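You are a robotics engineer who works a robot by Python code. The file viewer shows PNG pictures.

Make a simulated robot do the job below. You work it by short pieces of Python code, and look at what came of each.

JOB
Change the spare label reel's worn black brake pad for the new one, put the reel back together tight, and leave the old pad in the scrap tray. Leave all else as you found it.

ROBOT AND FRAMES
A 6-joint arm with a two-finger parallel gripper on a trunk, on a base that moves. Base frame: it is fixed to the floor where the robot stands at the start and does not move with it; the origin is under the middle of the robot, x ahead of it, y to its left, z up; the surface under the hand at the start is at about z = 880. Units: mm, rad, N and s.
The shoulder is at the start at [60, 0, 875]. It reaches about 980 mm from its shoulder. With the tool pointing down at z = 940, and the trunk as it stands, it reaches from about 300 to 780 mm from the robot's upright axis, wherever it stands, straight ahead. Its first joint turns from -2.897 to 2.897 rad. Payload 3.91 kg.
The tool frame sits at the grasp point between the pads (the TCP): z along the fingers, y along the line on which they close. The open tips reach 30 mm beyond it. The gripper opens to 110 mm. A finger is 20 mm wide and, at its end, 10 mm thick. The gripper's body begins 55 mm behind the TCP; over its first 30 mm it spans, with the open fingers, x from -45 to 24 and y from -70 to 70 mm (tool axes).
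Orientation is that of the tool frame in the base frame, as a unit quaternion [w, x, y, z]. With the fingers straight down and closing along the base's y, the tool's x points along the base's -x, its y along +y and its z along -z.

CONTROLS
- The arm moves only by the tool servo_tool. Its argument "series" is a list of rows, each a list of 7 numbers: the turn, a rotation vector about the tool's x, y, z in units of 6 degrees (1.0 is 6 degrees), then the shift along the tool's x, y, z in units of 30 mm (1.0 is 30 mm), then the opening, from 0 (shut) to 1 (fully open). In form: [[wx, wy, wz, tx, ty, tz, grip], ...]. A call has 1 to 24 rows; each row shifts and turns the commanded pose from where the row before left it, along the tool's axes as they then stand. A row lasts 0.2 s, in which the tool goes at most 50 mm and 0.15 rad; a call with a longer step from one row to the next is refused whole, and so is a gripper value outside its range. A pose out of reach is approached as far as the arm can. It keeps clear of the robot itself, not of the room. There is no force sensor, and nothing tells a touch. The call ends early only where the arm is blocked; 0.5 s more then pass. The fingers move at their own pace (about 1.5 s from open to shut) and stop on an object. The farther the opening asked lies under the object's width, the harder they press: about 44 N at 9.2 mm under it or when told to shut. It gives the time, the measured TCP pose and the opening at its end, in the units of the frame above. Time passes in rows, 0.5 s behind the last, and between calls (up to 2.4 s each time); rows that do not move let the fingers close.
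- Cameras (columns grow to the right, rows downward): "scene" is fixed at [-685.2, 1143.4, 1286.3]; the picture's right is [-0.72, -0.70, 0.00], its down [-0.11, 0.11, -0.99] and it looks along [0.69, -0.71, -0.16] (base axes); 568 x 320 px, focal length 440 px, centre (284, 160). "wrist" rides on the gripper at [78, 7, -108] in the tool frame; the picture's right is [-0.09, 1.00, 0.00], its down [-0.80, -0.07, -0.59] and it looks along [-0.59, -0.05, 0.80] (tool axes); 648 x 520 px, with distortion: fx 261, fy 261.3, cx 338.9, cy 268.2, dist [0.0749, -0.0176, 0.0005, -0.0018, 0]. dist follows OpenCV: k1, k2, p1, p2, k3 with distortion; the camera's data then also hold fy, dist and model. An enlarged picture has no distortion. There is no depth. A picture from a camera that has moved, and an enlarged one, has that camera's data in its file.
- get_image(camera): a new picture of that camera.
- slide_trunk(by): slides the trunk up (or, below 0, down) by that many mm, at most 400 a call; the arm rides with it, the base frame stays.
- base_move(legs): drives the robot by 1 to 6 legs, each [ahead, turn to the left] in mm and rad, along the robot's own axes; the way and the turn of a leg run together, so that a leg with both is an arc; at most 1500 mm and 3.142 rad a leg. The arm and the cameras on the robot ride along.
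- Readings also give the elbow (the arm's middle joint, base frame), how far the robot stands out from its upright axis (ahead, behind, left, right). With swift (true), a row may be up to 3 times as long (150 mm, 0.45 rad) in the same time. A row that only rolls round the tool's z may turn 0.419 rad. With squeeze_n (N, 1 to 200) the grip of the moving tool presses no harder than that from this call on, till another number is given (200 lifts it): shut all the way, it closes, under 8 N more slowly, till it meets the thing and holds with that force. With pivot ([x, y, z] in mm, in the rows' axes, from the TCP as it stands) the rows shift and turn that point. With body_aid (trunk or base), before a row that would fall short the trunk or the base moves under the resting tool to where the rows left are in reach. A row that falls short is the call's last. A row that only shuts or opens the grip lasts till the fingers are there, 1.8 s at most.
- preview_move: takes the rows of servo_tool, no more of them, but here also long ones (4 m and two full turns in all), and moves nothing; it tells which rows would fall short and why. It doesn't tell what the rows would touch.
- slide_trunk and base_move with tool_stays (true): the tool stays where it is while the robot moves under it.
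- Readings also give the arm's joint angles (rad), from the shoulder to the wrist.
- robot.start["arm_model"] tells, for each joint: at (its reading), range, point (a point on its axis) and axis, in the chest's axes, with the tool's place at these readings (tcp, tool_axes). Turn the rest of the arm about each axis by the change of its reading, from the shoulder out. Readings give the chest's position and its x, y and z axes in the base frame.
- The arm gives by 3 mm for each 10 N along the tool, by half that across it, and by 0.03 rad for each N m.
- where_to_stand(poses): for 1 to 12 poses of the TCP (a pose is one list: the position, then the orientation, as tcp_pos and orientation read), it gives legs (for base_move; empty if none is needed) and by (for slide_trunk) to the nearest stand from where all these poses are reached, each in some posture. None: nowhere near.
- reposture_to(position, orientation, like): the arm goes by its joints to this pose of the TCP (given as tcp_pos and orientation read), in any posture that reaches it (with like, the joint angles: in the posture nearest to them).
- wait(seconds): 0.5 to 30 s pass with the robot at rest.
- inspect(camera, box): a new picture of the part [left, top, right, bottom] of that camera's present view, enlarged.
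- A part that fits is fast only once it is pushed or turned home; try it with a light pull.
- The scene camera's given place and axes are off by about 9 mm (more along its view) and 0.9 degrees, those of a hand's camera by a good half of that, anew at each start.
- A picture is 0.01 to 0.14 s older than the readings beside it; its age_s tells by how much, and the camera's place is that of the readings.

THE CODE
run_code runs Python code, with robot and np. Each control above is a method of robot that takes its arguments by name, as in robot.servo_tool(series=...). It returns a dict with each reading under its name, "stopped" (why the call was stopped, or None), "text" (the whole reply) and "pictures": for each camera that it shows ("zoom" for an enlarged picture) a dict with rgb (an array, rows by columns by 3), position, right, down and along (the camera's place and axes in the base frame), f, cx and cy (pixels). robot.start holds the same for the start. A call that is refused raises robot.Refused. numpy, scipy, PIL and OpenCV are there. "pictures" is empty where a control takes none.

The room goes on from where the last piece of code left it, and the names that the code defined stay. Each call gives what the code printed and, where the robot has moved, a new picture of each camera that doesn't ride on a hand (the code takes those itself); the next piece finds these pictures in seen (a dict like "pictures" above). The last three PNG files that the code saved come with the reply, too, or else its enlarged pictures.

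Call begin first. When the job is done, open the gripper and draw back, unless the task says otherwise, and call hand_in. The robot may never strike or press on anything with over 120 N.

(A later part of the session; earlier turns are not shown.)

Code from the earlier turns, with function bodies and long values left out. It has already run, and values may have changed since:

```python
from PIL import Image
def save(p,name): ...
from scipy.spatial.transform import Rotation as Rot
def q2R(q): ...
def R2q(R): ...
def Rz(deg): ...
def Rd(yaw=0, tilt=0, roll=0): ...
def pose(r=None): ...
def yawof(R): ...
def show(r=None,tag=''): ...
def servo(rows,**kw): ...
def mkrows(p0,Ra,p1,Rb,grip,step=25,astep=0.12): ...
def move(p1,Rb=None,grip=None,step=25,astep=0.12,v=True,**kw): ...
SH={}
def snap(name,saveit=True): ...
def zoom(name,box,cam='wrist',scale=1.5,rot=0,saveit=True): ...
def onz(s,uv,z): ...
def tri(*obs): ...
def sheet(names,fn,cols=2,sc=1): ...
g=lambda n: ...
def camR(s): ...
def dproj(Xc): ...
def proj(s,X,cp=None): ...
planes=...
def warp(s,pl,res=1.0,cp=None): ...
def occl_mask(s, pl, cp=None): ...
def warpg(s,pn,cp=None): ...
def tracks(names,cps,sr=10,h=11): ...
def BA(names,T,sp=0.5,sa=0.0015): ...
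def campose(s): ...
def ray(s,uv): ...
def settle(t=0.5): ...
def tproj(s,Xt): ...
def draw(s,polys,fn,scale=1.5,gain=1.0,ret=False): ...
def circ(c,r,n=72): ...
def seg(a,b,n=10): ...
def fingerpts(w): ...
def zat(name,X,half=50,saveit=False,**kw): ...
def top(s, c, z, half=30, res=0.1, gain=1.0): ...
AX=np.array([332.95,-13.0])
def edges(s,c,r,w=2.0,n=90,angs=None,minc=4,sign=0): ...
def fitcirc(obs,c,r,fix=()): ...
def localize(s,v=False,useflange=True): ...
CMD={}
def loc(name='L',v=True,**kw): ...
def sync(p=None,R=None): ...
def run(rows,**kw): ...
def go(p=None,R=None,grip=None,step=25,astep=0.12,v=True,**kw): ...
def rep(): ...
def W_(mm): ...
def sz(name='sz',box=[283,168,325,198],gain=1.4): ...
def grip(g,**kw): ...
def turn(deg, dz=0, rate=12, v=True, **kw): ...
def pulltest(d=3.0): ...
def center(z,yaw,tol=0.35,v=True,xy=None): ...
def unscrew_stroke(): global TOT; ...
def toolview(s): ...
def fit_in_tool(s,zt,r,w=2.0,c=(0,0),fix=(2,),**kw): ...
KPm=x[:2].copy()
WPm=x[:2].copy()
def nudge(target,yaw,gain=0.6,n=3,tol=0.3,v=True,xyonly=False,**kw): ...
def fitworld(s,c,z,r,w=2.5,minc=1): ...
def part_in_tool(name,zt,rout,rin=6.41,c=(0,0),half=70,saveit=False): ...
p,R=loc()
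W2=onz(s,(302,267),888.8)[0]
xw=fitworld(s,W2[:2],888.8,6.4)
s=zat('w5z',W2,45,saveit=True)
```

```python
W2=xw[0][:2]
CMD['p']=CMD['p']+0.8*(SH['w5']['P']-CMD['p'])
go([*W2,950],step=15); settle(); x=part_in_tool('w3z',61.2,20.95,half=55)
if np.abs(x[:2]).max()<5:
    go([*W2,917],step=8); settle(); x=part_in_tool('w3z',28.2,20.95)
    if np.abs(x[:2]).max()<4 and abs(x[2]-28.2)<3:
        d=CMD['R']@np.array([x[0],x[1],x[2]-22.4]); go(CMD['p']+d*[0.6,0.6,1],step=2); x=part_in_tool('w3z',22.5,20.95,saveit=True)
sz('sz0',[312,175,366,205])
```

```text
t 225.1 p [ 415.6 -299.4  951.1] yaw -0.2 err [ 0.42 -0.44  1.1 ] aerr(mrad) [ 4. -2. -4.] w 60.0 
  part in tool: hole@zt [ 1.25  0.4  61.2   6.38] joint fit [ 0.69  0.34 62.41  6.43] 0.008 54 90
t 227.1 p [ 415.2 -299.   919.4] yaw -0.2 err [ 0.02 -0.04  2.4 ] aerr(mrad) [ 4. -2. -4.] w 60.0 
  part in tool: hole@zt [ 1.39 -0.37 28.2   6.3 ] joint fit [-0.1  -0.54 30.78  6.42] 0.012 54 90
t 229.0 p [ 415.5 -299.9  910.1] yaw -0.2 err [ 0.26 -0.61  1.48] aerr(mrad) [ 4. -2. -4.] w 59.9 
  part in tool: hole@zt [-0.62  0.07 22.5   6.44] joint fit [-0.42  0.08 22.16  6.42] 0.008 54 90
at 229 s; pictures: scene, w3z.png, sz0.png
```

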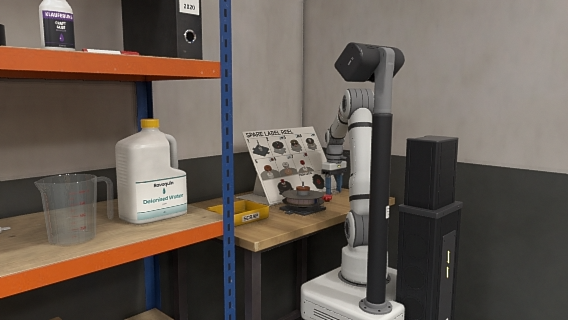

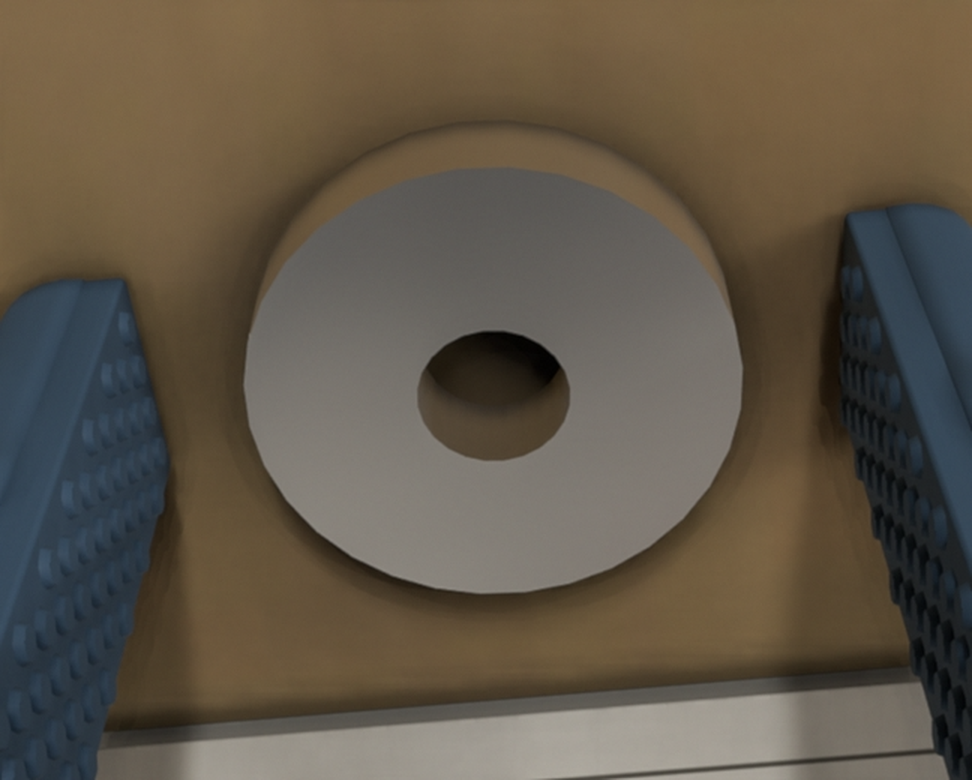

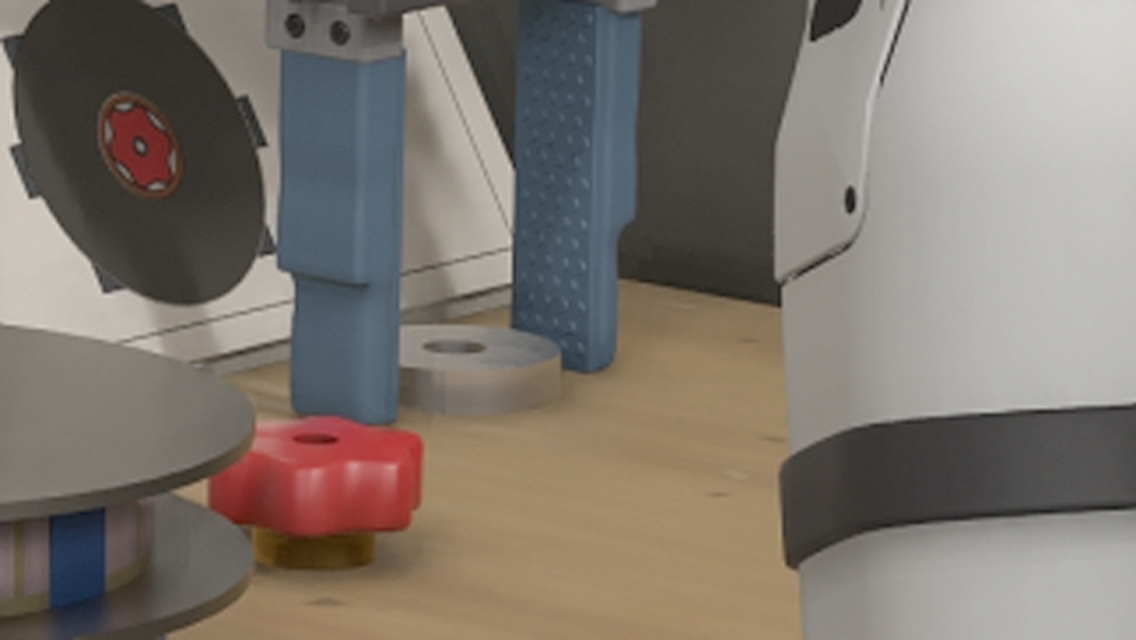

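```python
go(CMD['p']+[0,0,0.6],v=False)
grip(W_(46)); grip(W_(30)); part_in_tool('w6z',22.5,20.95)
go(CMD['p']+[0,0,15],step=5); go([390,-285,1050],step=20); part_in_tool('w6z',22.5,20.95)
go([*AX,1050],Rd(-45)); settle(); p,R=loc(); xW=part_in_tool('w6z',22.5,20.95,saveit=True)
CMD['p']=CMD['p']+0.85*(p-CMD['p']); CMD['R']=Rot.from_rotvec(0.3*Rot.from_matrix(R@CMD['R'].T).as_rotvec()).as_matrix()@CMD['R']
HW=np.array([333.3,-13.1]); TX=HW-(Rd(-45)@np.array([xW[0],xW[1],0]))[:2]; print(TX)
go([*TX,1022],Rd(-45),step=8); nudge([*TX,1020],-45,xyonly=True,gain=0.6); loc(); sz('sz0')
```

```text
t 230.4 p [ 415.6 -300.   910.1] yaw 0.0 err [ 0.36 -0.71  0.88] aerr(mrad) [ 0. -4. -0.] w 46.0 
t 231.7 p [ 415.6 -300.   910.1] yaw 0.0 err [ 0.36 -0.71  0.88] aerr(mrad) [ 0. -4. -0.] w 39.9 
  part in tool: hole@zt [-0.63 -0.02 22.5   6.44] joint fit [-0.42 -0.   22.15  6.42] 0.005 54 90
t 232.7 p [ 415.3 -300.   924.9] yaw 0.0 err [ 0.06 -0.71  0.68] aerr(mrad) [ 0. -4. -0.] w 39.9 
t 234.5 p [ 388.3 -285.  1052.1] yaw 0.0 err [-1.7  0.   2.1] aerr(mrad) [ 0. -4. -0.] w 39.9 
  part in tool: hole@zt [-0.59 -0.05 22.5   6.47] joint fit [-0.31 -0.   22.03  6.45] 0.026 53 79
t 237.4 p [ 330.2  -14.1 1052.3] yaw -45.0 err [-2.75 -1.1   2.3 ] aerr(mrad) [ 2. -1. -0.] w 39.9 
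  loc [ 331.63  -14.15 1052.97] yaw -44.91 z [-0.0017, 0.002, -1.0] n 7 67 corr [ 0.58 -0.44  0.2   0.02 -0.2   0.64]
  part in tool: hole@zt [-0.66 -0.02 22.5   6.46] joint fit [-0.47  0.   22.19  6.44] 0.001 52 90
[332.97 -12.77]
t 239.2 p [ 332.4  -11.4 1021.2] yaw -44.8 err [-0.57  1.37 -0.8 ] aerr(mrad) [1. 2. 4.] w 39.9 
   err [0.65 0.01 1.12] [1.7 2.2 2.6]
   err [0.6  0.04 0.77] [1.8 1.9 2.6]
   err [0.59 0.05 0.84] [1.9 1.8 2.9]
  loc [ 332.79  -13.51 1020.19] yaw -44.83 z [-0.0019, 0.0026, -1.0] n 5 68 corr [ 0.26  0.48  0.15  0.79 -0.35 -0.71]
at 241 s; pictures: scene, w6z.png, sz0.png
```

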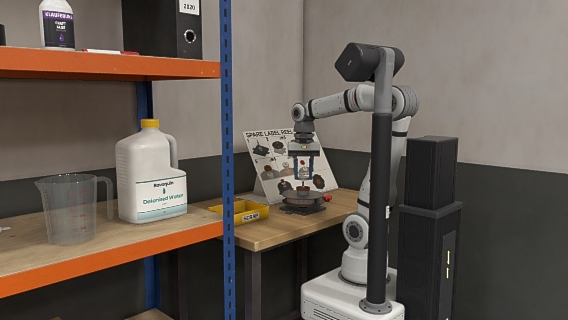

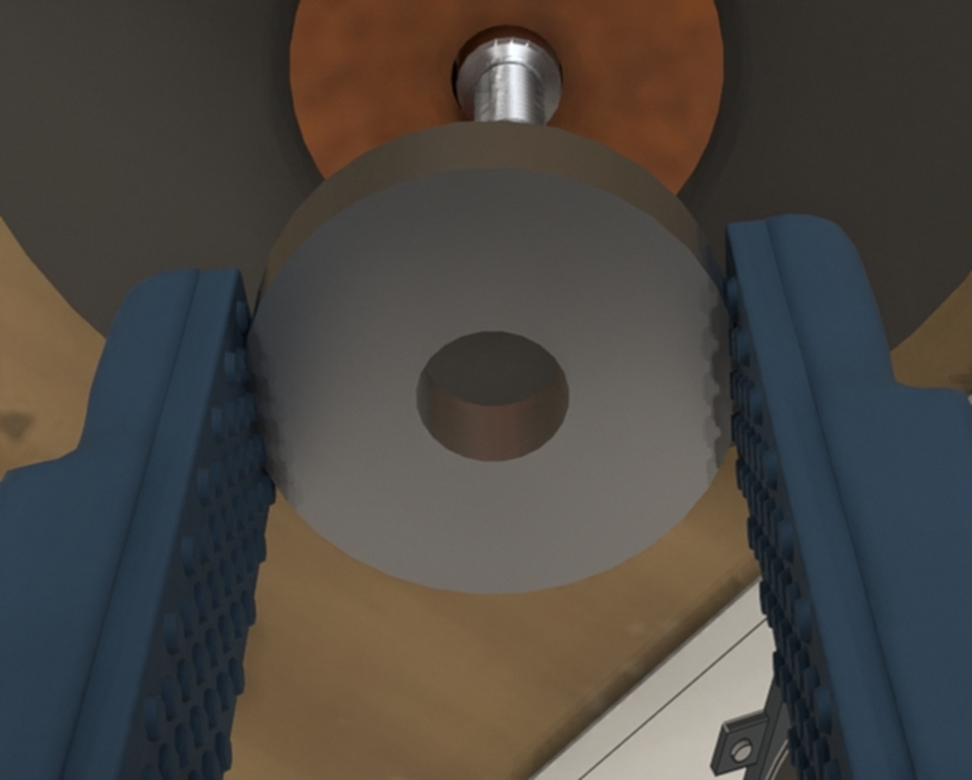

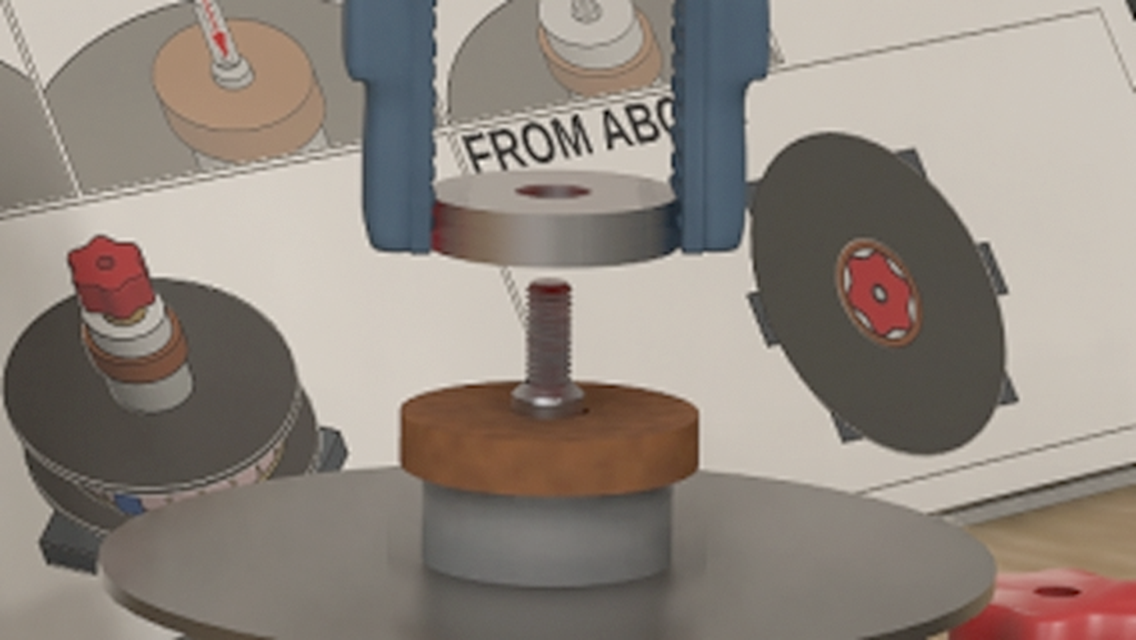

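```python
for z in (1010,1002,998,994):
    p=SH['L']['P']; e=np.clip(TX-p[:2],-0.8,0.8)*0.5
    r=go(CMD['p']+[e[0],e[1],z-p[2]],step=2.5,v=False); p,R=loc()
    if p[2]>z+2: print('held up'); break
sz('sz0'); zat('w7z',[*AX,972],70,saveit=True);
```

```text
loc [ 333.48  -12.7  1010.34] yaw -44.84 z [-0.0015, 0.0014, -1.0] n 4 61 corr [ 0.01 -0.42  0.06  0.4  -0.24  0.1 ]
  loc [ 333.11  -13.   1003.04] yaw -44.81 z [-0.0009, 0.0025, -1.0] n 4 60 corr [ 0.1  -0.31  0.44  0.32 -0.31  0.49]
  loc [333.09 -12.86 998.41] yaw -44.83 z [-0.0016, 0.0021, -1.0] n 4 60 corr [-0.33 -0.62 -0.08  0.31  0.09 -0.44]
  loc [333.14 -12.78 993.12] yaw -44.82 z [-0.0012, 0.0015, -1.0] n 4 61 corr [ 0.17 -0.43  0.23  0.81 -0.48 -0.36]
at 245 s; pictures: scene, sz0.png, w7z.png
```

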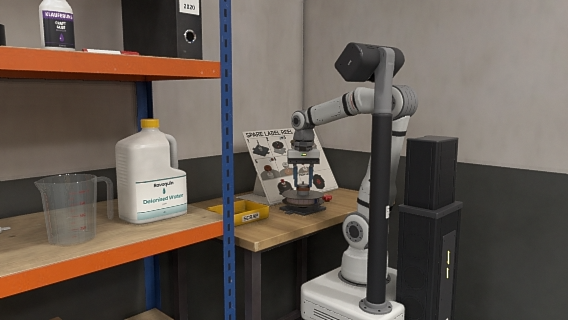

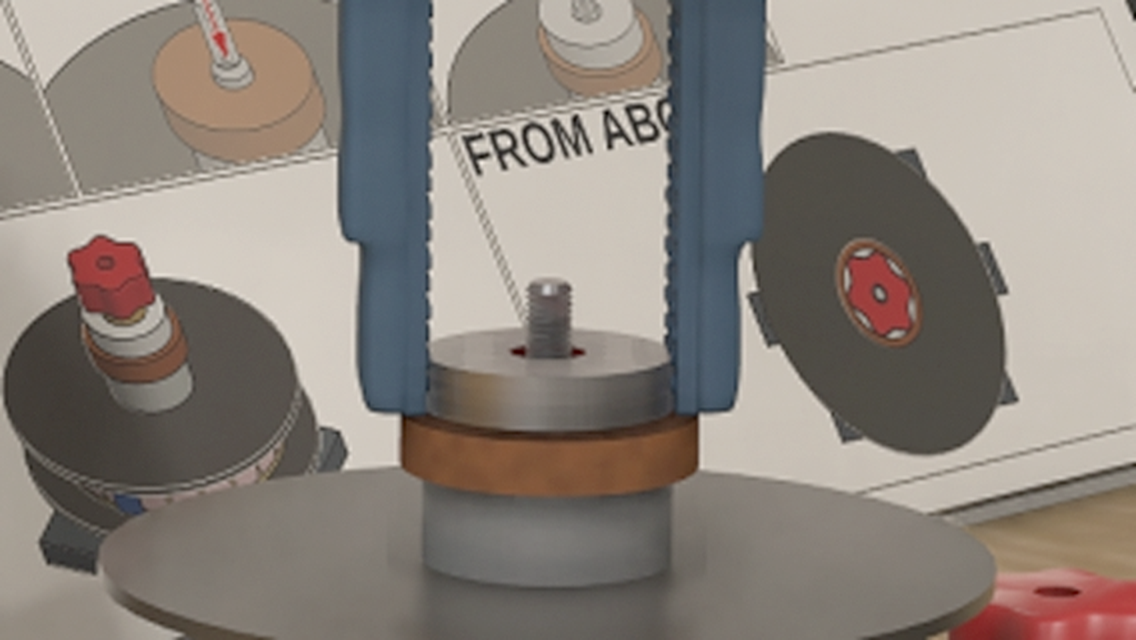

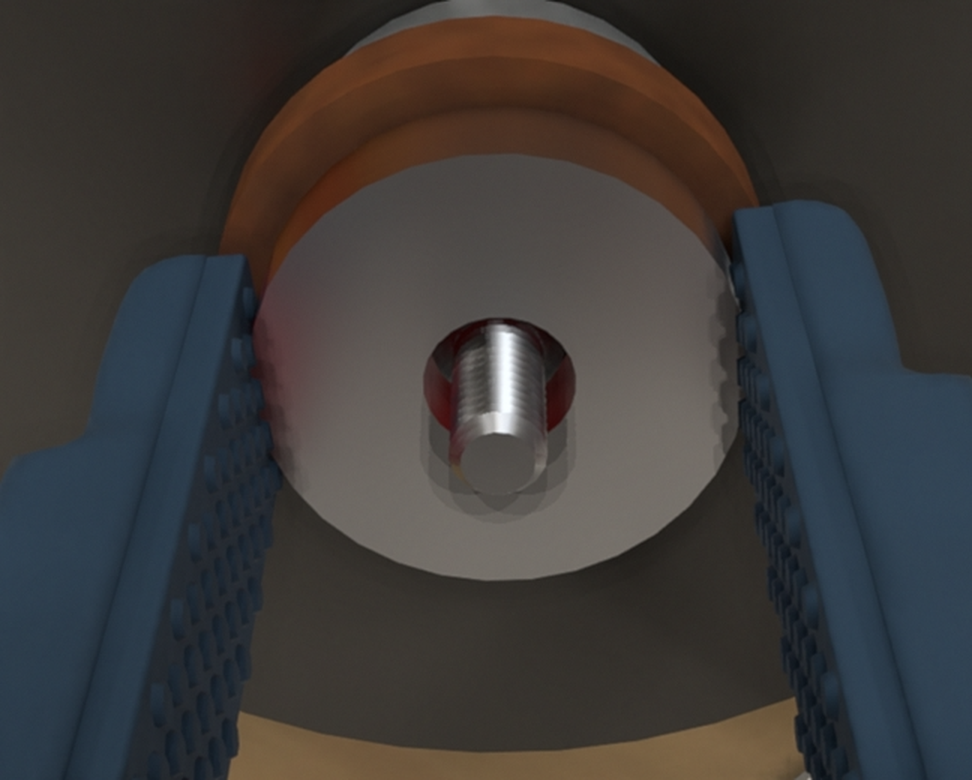

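```python
go(CMD['p']+[0,0,-0.9],step=1.5,v=False); loc()
grip(W_(60)); go(CMD['p']+[0,0,50],step=12); sz()
p,R=loc(); CMD['p']=CMD['p']+0.8*(p-CMD['p'])
go([*KPm,1045],Rd(0),grip=W_(60)); go([*KPm,965],step=20); settle(); loc('kp'); Image.fromarray(SH['kp']['rgb']).save('w.png')
s=zat('kpz',[*KPm,900],60,saveit=True); s['cp']=SH['kp']['cp']; print(fitworld(s,KPm,902,4.3))
```

```text
loc [333.04 -12.8  992.  ] yaw -44.82 z [-0.0002, 0.0015, -1.0] n 4 61 corr [ 0.57 -0.14 -0.27  0.85 -0.28 -0.43]
t 246.3 p [332.4 -12.1 992.8] yaw -44.8 err [-0.27  0.19 -0.32] aerr(mrad) [-0. -0.  4.] w 60.1 
t 247.8 p [ 332.2  -11.8 1041.1] yaw -44.8 err [-0.47  0.49 -2.02] aerr(mrad) [-0. -0.  4.] w 60.1 
  loc [ 332.69  -12.34 1041.53] yaw -44.84 z [-0.0007, 0.0007, -1.0] n 5 78 corr [ 0.29 -0.32  0.49  0.02 -0.14 -1.25]
t 249.7 p [ 348.5 -173.2 1046.8] yaw 0.2 err [-1.32 -1.35  1.8 ] aerr(mrad) [ 2. -0.  4.] w 60.1 
t 251.0 p [ 349.1 -173.5  966. ] yaw 0.1 err [-0.72 -1.65  1.  ] aerr(mrad) [ 2. -0.  2.] w 60.1 
  loc [ 349.67 -172.28  966.44] yaw 0.11 z [0.0, -0.0001, -1.0] n 7 28 corr [ 0.09  1.45  0.4  -1.37  0.59  0.16]
(array([ 349.87, -171.87,  902.  ,    4.31]), np.float64(0.002), 90)
at 251 s; pictures: scene, sz.png, w.png, kpz.png
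```

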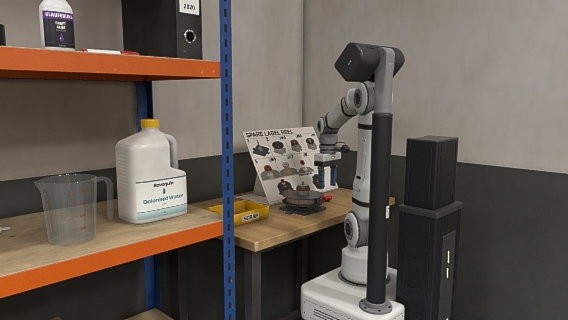

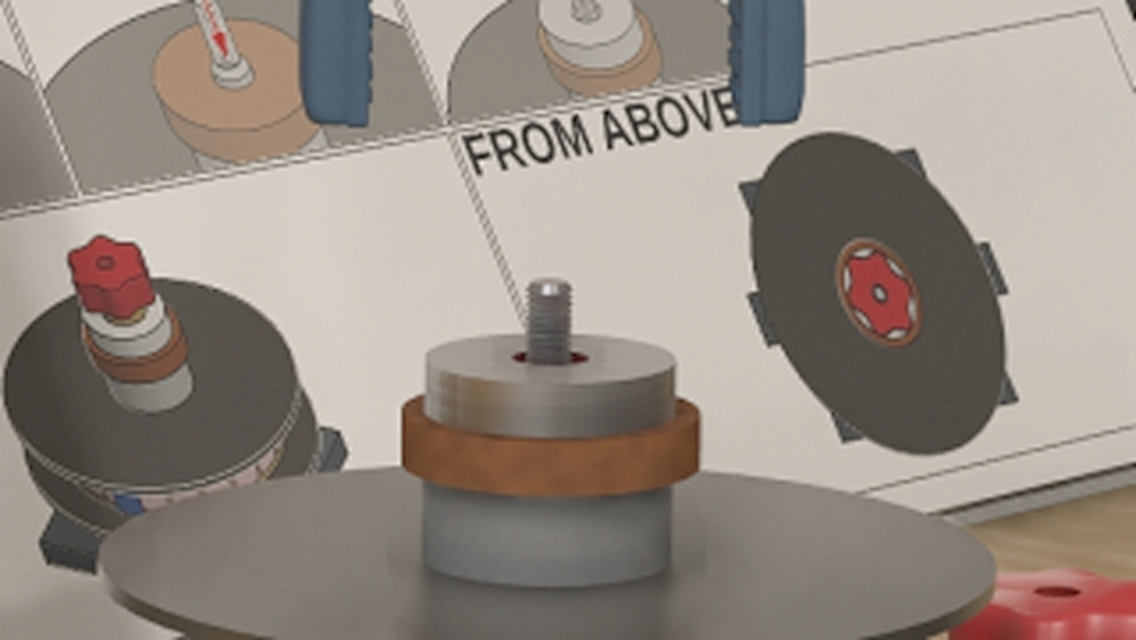

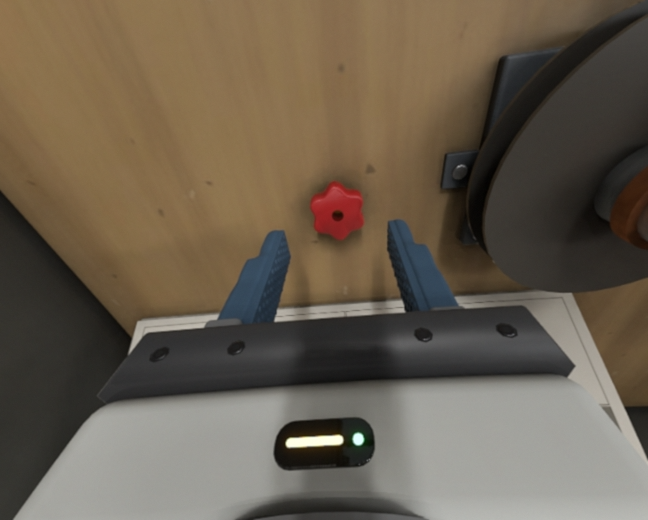

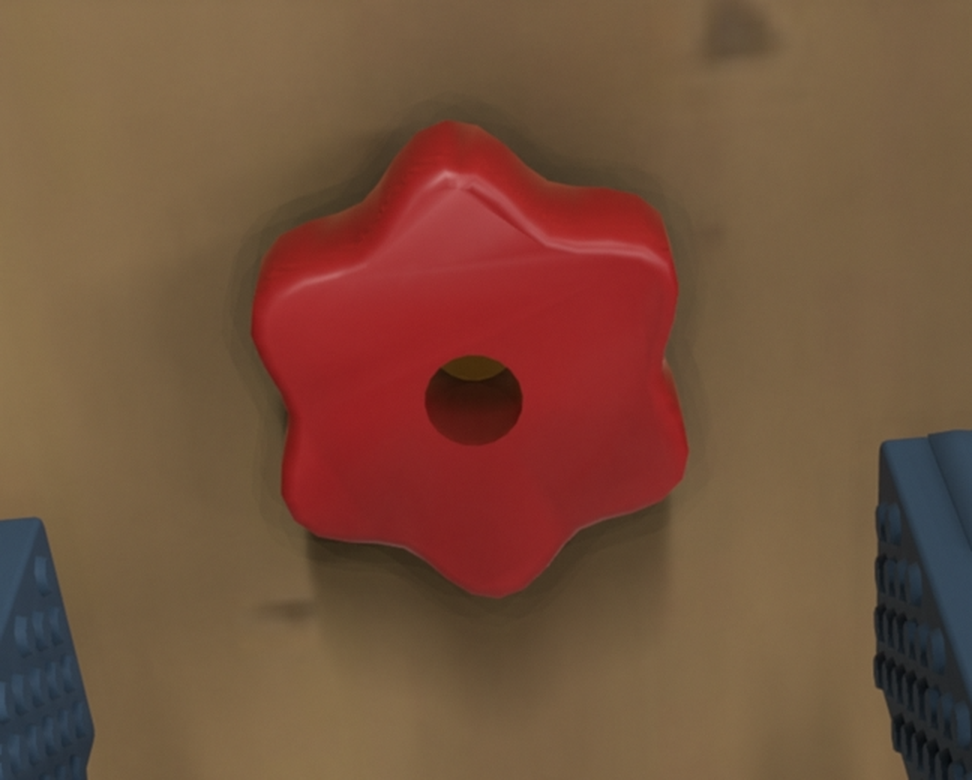

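```python
CMD['p']=CMD['p']+0.8*(SH['kp']['P']-CMD['p'])
def knob_in_tool(name,zt,saveit=False,s=None):
    if s is None:
        p,R=pose(); s=zat(name,p+R@np.array([0,0,zt]),60,saveit=saveit)
    x,e,n=fit_in_tool(s,zt,4.3,2.0,minc=1)
    print('  knob hole in tool',np.round(x,3).tolist(),e,n); return x
go([*KPm,925],grip=W_(56),step=10); settle(); p,R=loc(); x=knob_in_tool('kz',p[2]-902)
for k in range(3):
    d=CMD['R']@np.array([x[0],x[1],0])*0.6+[0,0,(919.0-p[2])*(1 if k==0 else 0.5)]
    go(CMD['p']+d,step=2,v=False); p,R=loc(); x=knob_in_tool('kz',p[2]-902,saveit=True)
    if np.abs(x[:2]).max()<0.35: break
```

```text
t 252.9 p [ 350.5 -173.3  924.9] yaw 0.1 err [ 0.68 -1.45 -0.1 ] aerr(mrad) [ 2. -0.  2.] w 56.2 
  loc [ 350.7  -171.97  925.1 ] yaw 0.09 z [-0.0004, -0.0003, -1.0] n 6 15 corr [-0.73  1.06  0.35 -1.57  0.44 -0.06]
  knob hole in tool [0.997, -0.078, 23.101, 4.315] 0.002 90
  loc [ 349.9  -171.17  918.84] yaw 0.11 z [0.0006, -0.0003, -1.0] n 6 17 corr [ 0.91  0.89  0.41 -1.13 -0.62  0.16]
  knob hole in tool [0.292, -0.869, 16.836, 4.311] 0.003 90
  loc [ 349.75 -172.63  919.74] yaw 0.12 z [0.0003, 0.0005, -1.0] n 6 18 corr [ 0.24 -0.03  0.29 -0.81  0.07  0.43]
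  knob hole in tool [0.073, 0.616, 17.742, 4.314] 0.004 90
  loc [ 349.13 -171.85  918.7 ] yaw 0.11 z [0.0008, -0.0001, -1.0] n 6 12 corr [ 0.47  0.22  0.56 -1.87 -0.3  -0.38]
  knob hole in tool [-0.554, -0.172, 16.697, 4.316] 0.003 90
at 256 s; pictures: scene, kz.png
```

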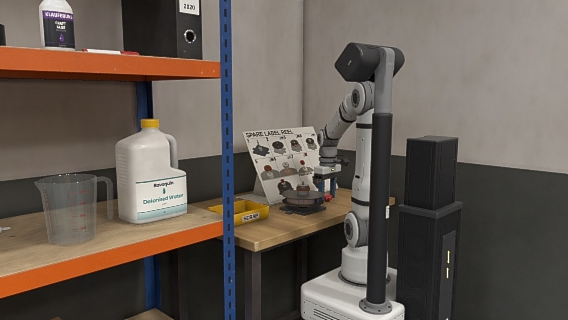

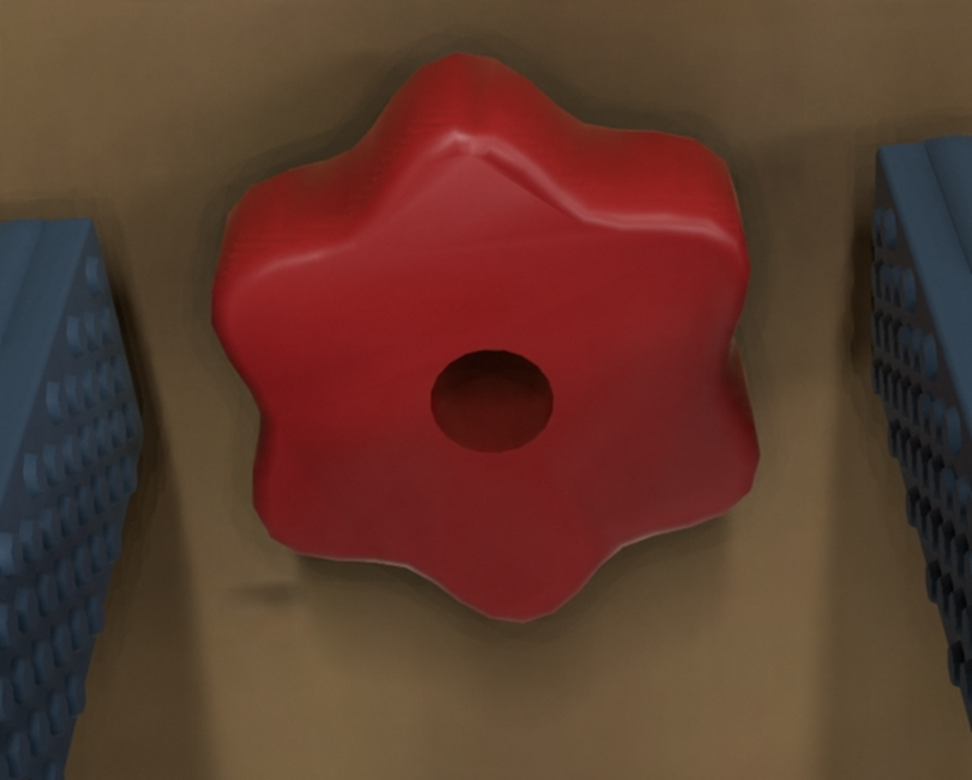

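```python
grip(W_(45)); grip(0.0); knob_in_tool('kz',16.3)
go(CMD['p']+[0,0,15],step=5); go([*KPm,1050],step=20); knob_in_tool('kz',16.3)
go([*AX,1050],Rd(60),astep=0.14); go([*AX,1050],Rd(155),astep=0.14); settle(); p,R=loc(); xK=knob_in_tool('kz',16.3,saveit=True)
CMD['p']=CMD['p']+0.85*(p-CMD['p']); CMD['R']=Rot.from_rotvec(0.3*Rot.from_matrix(R@CMD['R'].T).as_rotvec()).as_matrix()@CMD['R']
TX=np.array([332.9,-13.0])-(Rd(155)@np.array([xK[0],xK[1],0]))[:2]; print(TX)
go([*TX,1027],Rd(155),step=8); nudge([*TX,1027],155,xyonly=True,gain=0.6,n=4); loc(); sz('sz0')
```

```text
t 256.7 p [ 348.1 -172.   917.2] yaw 0.1 err [-0.91  0.05 -1.41] aerr(mrad) [ 2. -0.  2.] w 45.0 
t 258.3 p [ 349.2 -171.3  918.5] yaw 0.1 err [ 0.19  0.75 -0.11] aerr(mrad) [ 2. -0.  2.] w 40.7 
  knob hole in tool [0.09, 0.097, 16.3, 4.284] 0.001 90
t 259.3 p [ 347.3 -171.2  934.1] yaw 0.1 err [-1.71  0.85  0.49] aerr(mrad) [ 2. -0.  2.] w 40.7 
t 261.1 p [ 351.1 -172.2 1050. ] yaw 0.1 err [ 1.28 -0.35  0.  ] aerr(mrad) [2. 2. 2.] w 40.7 
  knob hole in tool [0.082, 0.093, 16.3, 4.278] 0.003 90
t 263.1 p [ 332.5  -13.  1050.7] yaw 60.0 err [-0.45 -0.    0.7 ] aerr(mrad) [1. 3. 0.] w 40.7 
t 265.9 p [ 332.1  -11.9 1049. ] yaw 155.0 err [-0.85  1.1  -1.  ] aerr(mrad) [2. 2. 1.] w 40.7 
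  loc [ 332.86  -13.25 1049.64] yaw 154.92 z [-0.0005, 0.0019, -1.0] n 5 72 corr [ 0.66 -0.8   0.71  0.01 -1.43 -0.22]
  knob hole in tool [0.109, 0.099, 16.3, 4.274] 0.003 90
[332.84 -12.86]
t 267.4 p [ 332.3  -11.6 1025.7] yaw 154.9 err [-0.54  1.26 -1.3 ] aerr(mrad) [ 2.  2. -1.] w 40.7 
   err [ 0.14 -0.35 -0.32] [ 2.   0.1 -1.6]
   err [-0.13 -0.17 -0.6 ] [ 2.  0. -1.]
  loc [ 332.72  -13.07 1026.41] yaw 154.92 z [0.0002, 0.002, -1.0] n 5 71 corr [-0.05 -0.29  0.82  0.19 -0.75 -0.78]
at 268 s; pictures: scene, kz.png, sz0.png
```

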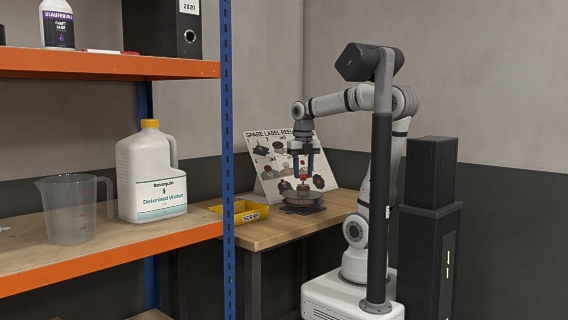

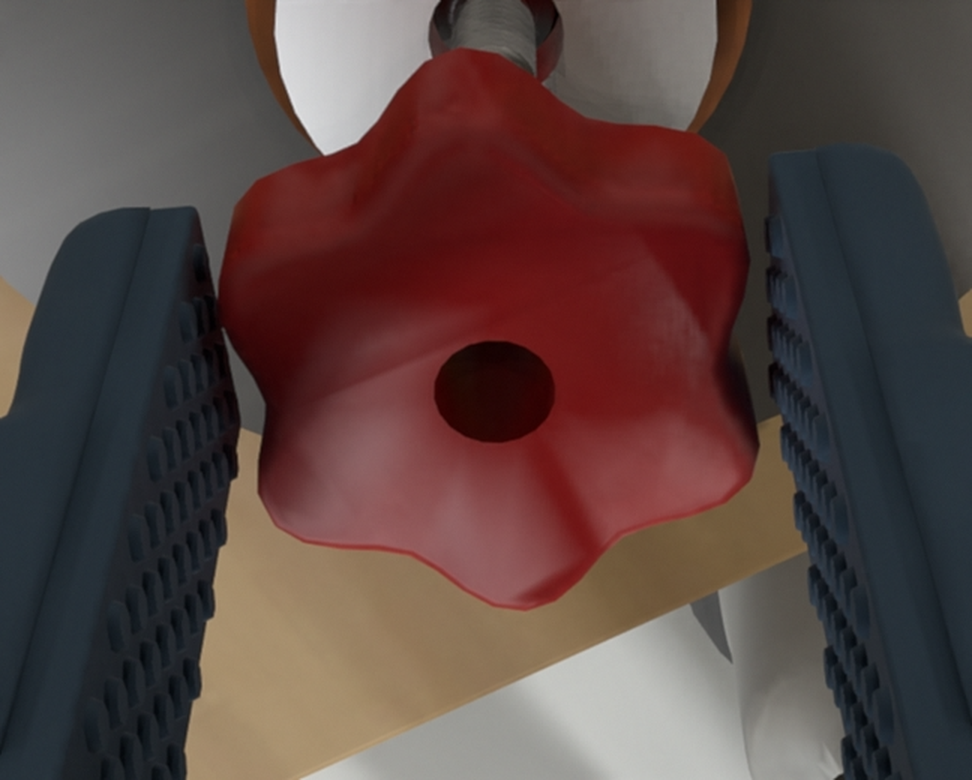

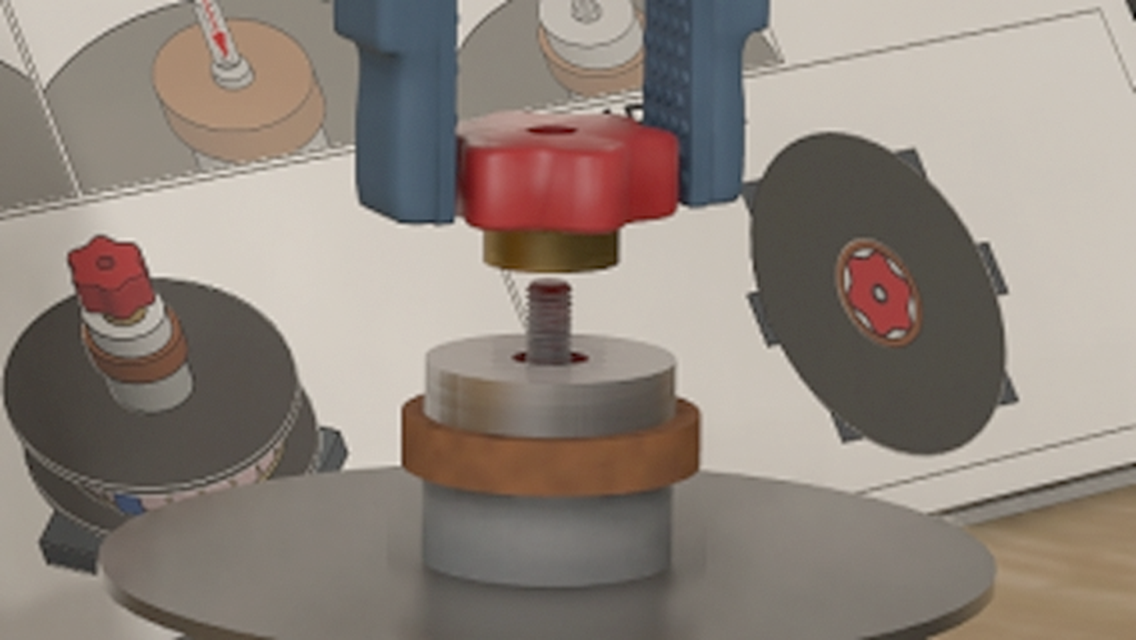

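```python
for z in (1022,1018,1015,1013):
    p=SH['L']['P']; e=np.clip(TX-p[:2],-0.6,0.6)*0.4
    r=go(CMD['p']+[e[0],e[1],z-p[2]],step=1.5,v=False); p,R=loc()
    if p[2]>z+1.3: print('held up'); break
sz('sz0'); knob_in_tool('kz',16.3,saveit=True)
```

```text
loc [ 332.84  -12.91 1022.21] yaw 154.90 z [-0.0001, 0.0024, -1.0] n 5 70 corr [-0.11 -0.09  0.29  0.14 -0.52 -0.7 ]
  loc [ 332.95  -13.03 1018.09] yaw 154.91 z [-0.0005, 0.0021, -1.0] n 5 69 corr [-0.    0.17  0.19  0.57 -1.02 -0.99]
  loc [ 333.4   -13.4  1014.89] yaw 154.90 z [-0.0006, 0.0022, -1.0] n 5 68 corr [-0.3  -0.51  0.44 -0.33 -0.58  0.09]
  loc [ 333.3   -13.3  1014.86] yaw 154.90 z [0.0005, 0.0012, -1.0] n 5 66 corr [-0.33 -0.43  0.38  0.03 -0.49  0.02]
held up
  knob hole in tool [0.333, 0.127, 16.3, 4.268] 0.002 90
at 271 s; pictures: scene, sz0.png, kz.png
```

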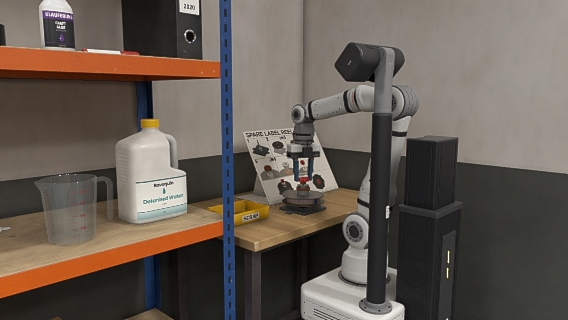

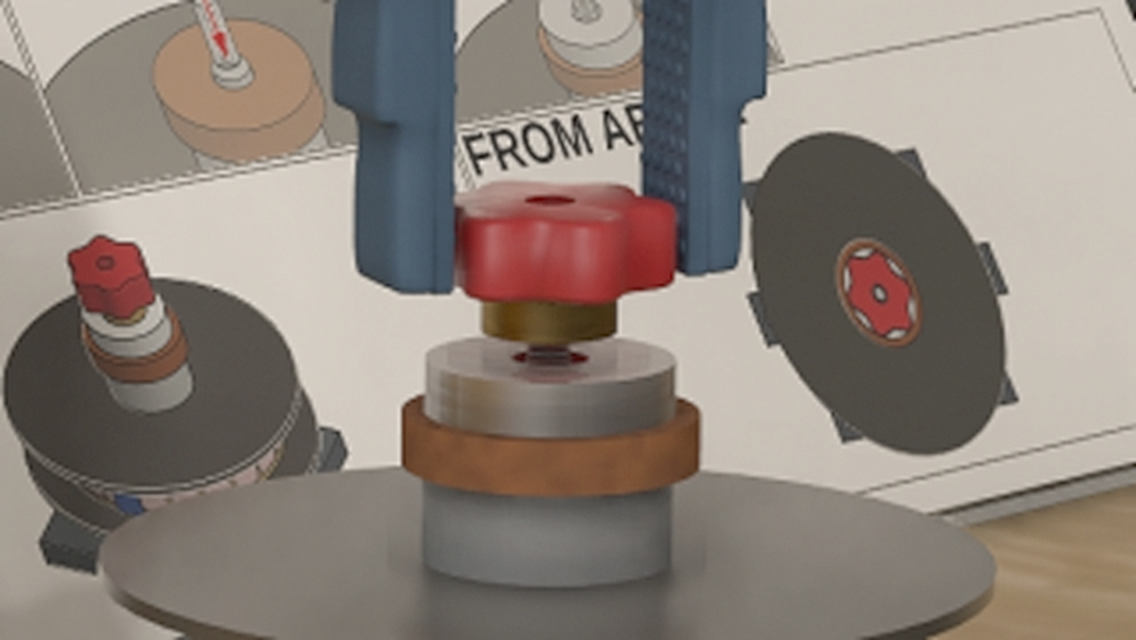

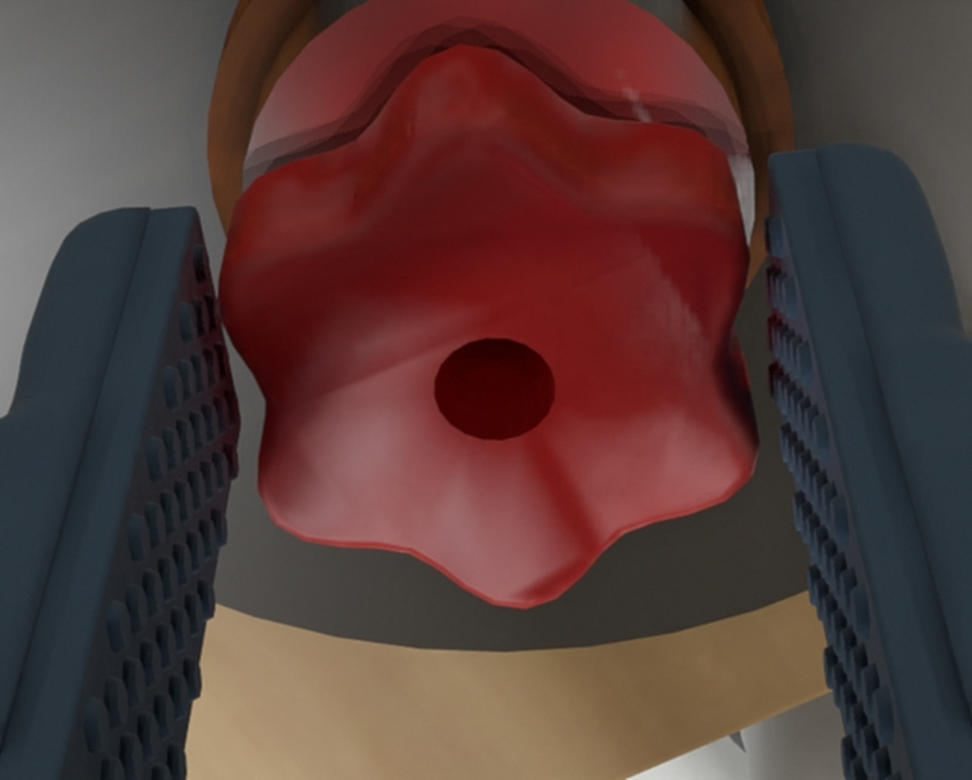

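```python
DOWN=0
for k in range(3):
    r=turn(-100,dz=-0.55,rate=10); DOWN+=100; loc()
    if r['stopped']: break
sz('sz0')
dz=pulltest(3.0); sz('sz')
```

```text
t 273.5 p [ 332.8  -14.7 1015.5] yaw 55.3 err [ 0.17 -2.21  2.65] aerr(mrad) [-2. -1.  5.] w 40.7 
  loc [ 332.66  -13.13 1014.44] yaw 55.30 z [0.0007, -0.0024, -1.0] n 12 64 corr [ 0.14  0.4  -0.6  -0.03  0.27  0.03]
t 275.9 p [ 332.3  -12.  1015.7] yaw -44.9 err [-0.33  0.49  3.4 ] aerr(mrad) [-2.  1.  1.] w 40.7 
  loc [ 332.87  -12.61 1014.14] yaw -44.83 z [-0.0006, -0.0005, -1.0] n 5 68 corr [-0.02 -0.39 -0.6   0.71  0.05  0.41]
t 278.3 p [ 333.1  -12.1 1014.3] yaw -144.5 err [0.47 0.39 2.55] aerr(mrad) [ 1. -2.  9.] w 40.7 
  loc [ 333.43  -12.85 1013.86] yaw -144.28 z [0.0012, 0.0018, -1.0] n 10 59 corr [-0.23 -0.63 -0.44  0.07  0.06  2.68]
  pull: cmd z 1011.75, cam z 1013.85 -> 1013.87, read 1014.3 -> 1014.3 w 40.7
at 279 s; pictures: scene, sz0.png, sz.png
```

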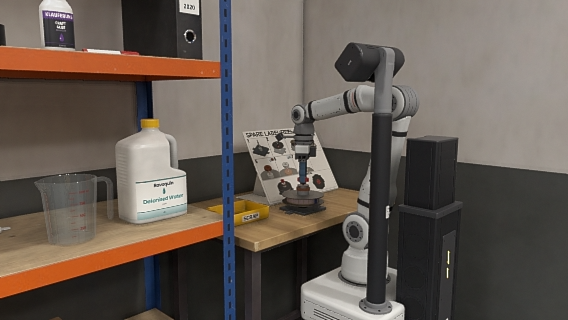

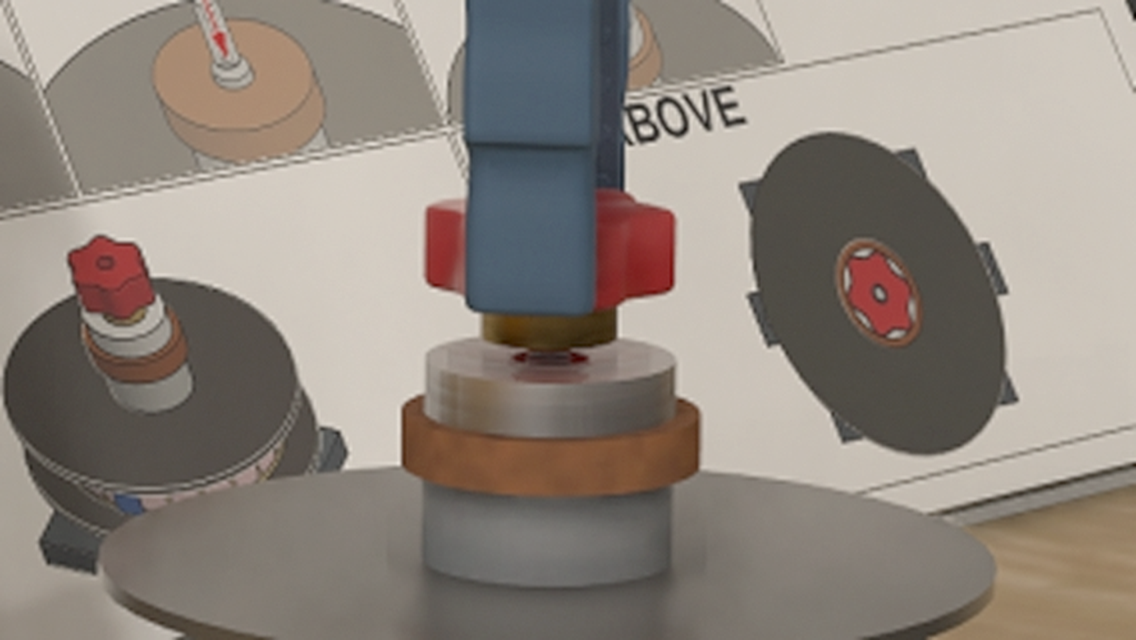

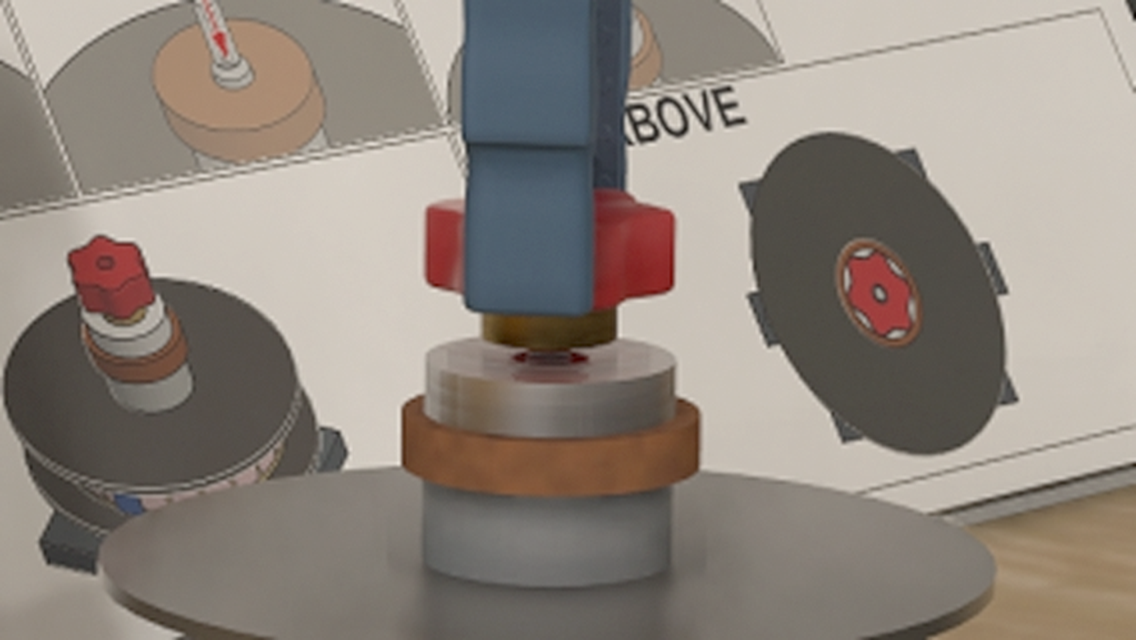

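```python
go(CMD['p']-[0,0,1.0],v=False)
def regrip(z,yaw=155):
    run([[0,0,0,0,0,0,W_(54)]]); turn(yaw-yawof(CMD['R']),rate=20,v=False)
    p,R=loc(v=False); CMD['p']=p.copy(); go([332.9,-13.0,z],Rd(yaw),v=False)
    nudge([332.9,-13.0,z],yaw,gain=0.6,tol=0.45)
    run([[0,0,0,0,0,0,0]])
for k in range(3):
    regrip(1013.5-DOWN/360*1.25)
    r=turn(-300,dz=-1.04,rate=14); DOWN+=300; loc(); print('DOWN',DOWN)
    if r['stopped']: break
sz('sz'); zat('kz',[*AX,992],60,saveit=True);
```

```text
err [ 0.29 -0.16  0.85] [-0.9  1.2 -0.7]
   err [ 0.27 -0.19  0.83] [-0.8  1.1 -1.7]
   err [ 0.3  -0.14 -0.3 ] [-1.2  1.3 -1.4]
t 290.5 p [ 333.   -11.3 1011.5] yaw -145.1 err [0.1  1.7  0.08] aerr(mrad) [-2. -1. -2.] w 40.6 
  loc [ 333.3   -12.82 1010.94] yaw -145.11 z [-0.0, -0.0017, -1.0] n 9 60 corr [-0.18 -1.23  0.27  0.84  0.04  0.19]
DOWN 600
   err [-0.12  0.41  0.05] [-1.6  3.2 -4. ]
t 301.4 p [ 331.   -11.5 1010.2] yaw -145.4 err [-1.9   1.5  -0.18] aerr(mrad) [-2. -1. -8.] w 40.5 
  loc [ 332.65  -13.27 1010.38] yaw -145.39 z [0.0019, -0.0016, -1.0] n 9 63 corr [ 0.83 -0.55 -0.3   0.41 -0.88 -0.07]
DOWN 900
   err [0.18 0.57 0.46] [-2.2  0.5 -3.5]
   err [0.17 0.57 0.46] [-1.8  0.3 -4. ]
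   err [-0.63 -0.07  0.31] [-2.1 -0.  -4.1]
t 314.7 p [ 332.4  -12.3 1008.7] yaw -145.1 err [-0.5   0.7  -0.64] aerr(mrad) [-4. -1. -2.] w 40.7 
  loc [ 332.56  -13.34 1008.48] yaw -145.16 z [0.0003, -0.0015, -1.0] n 9 57 corr [-0.3  -0.82 -0.1   0.28  0.57 -1.08]
DOWN 1200
at 315 s; pictures: scene, sz.png, kz.png
```

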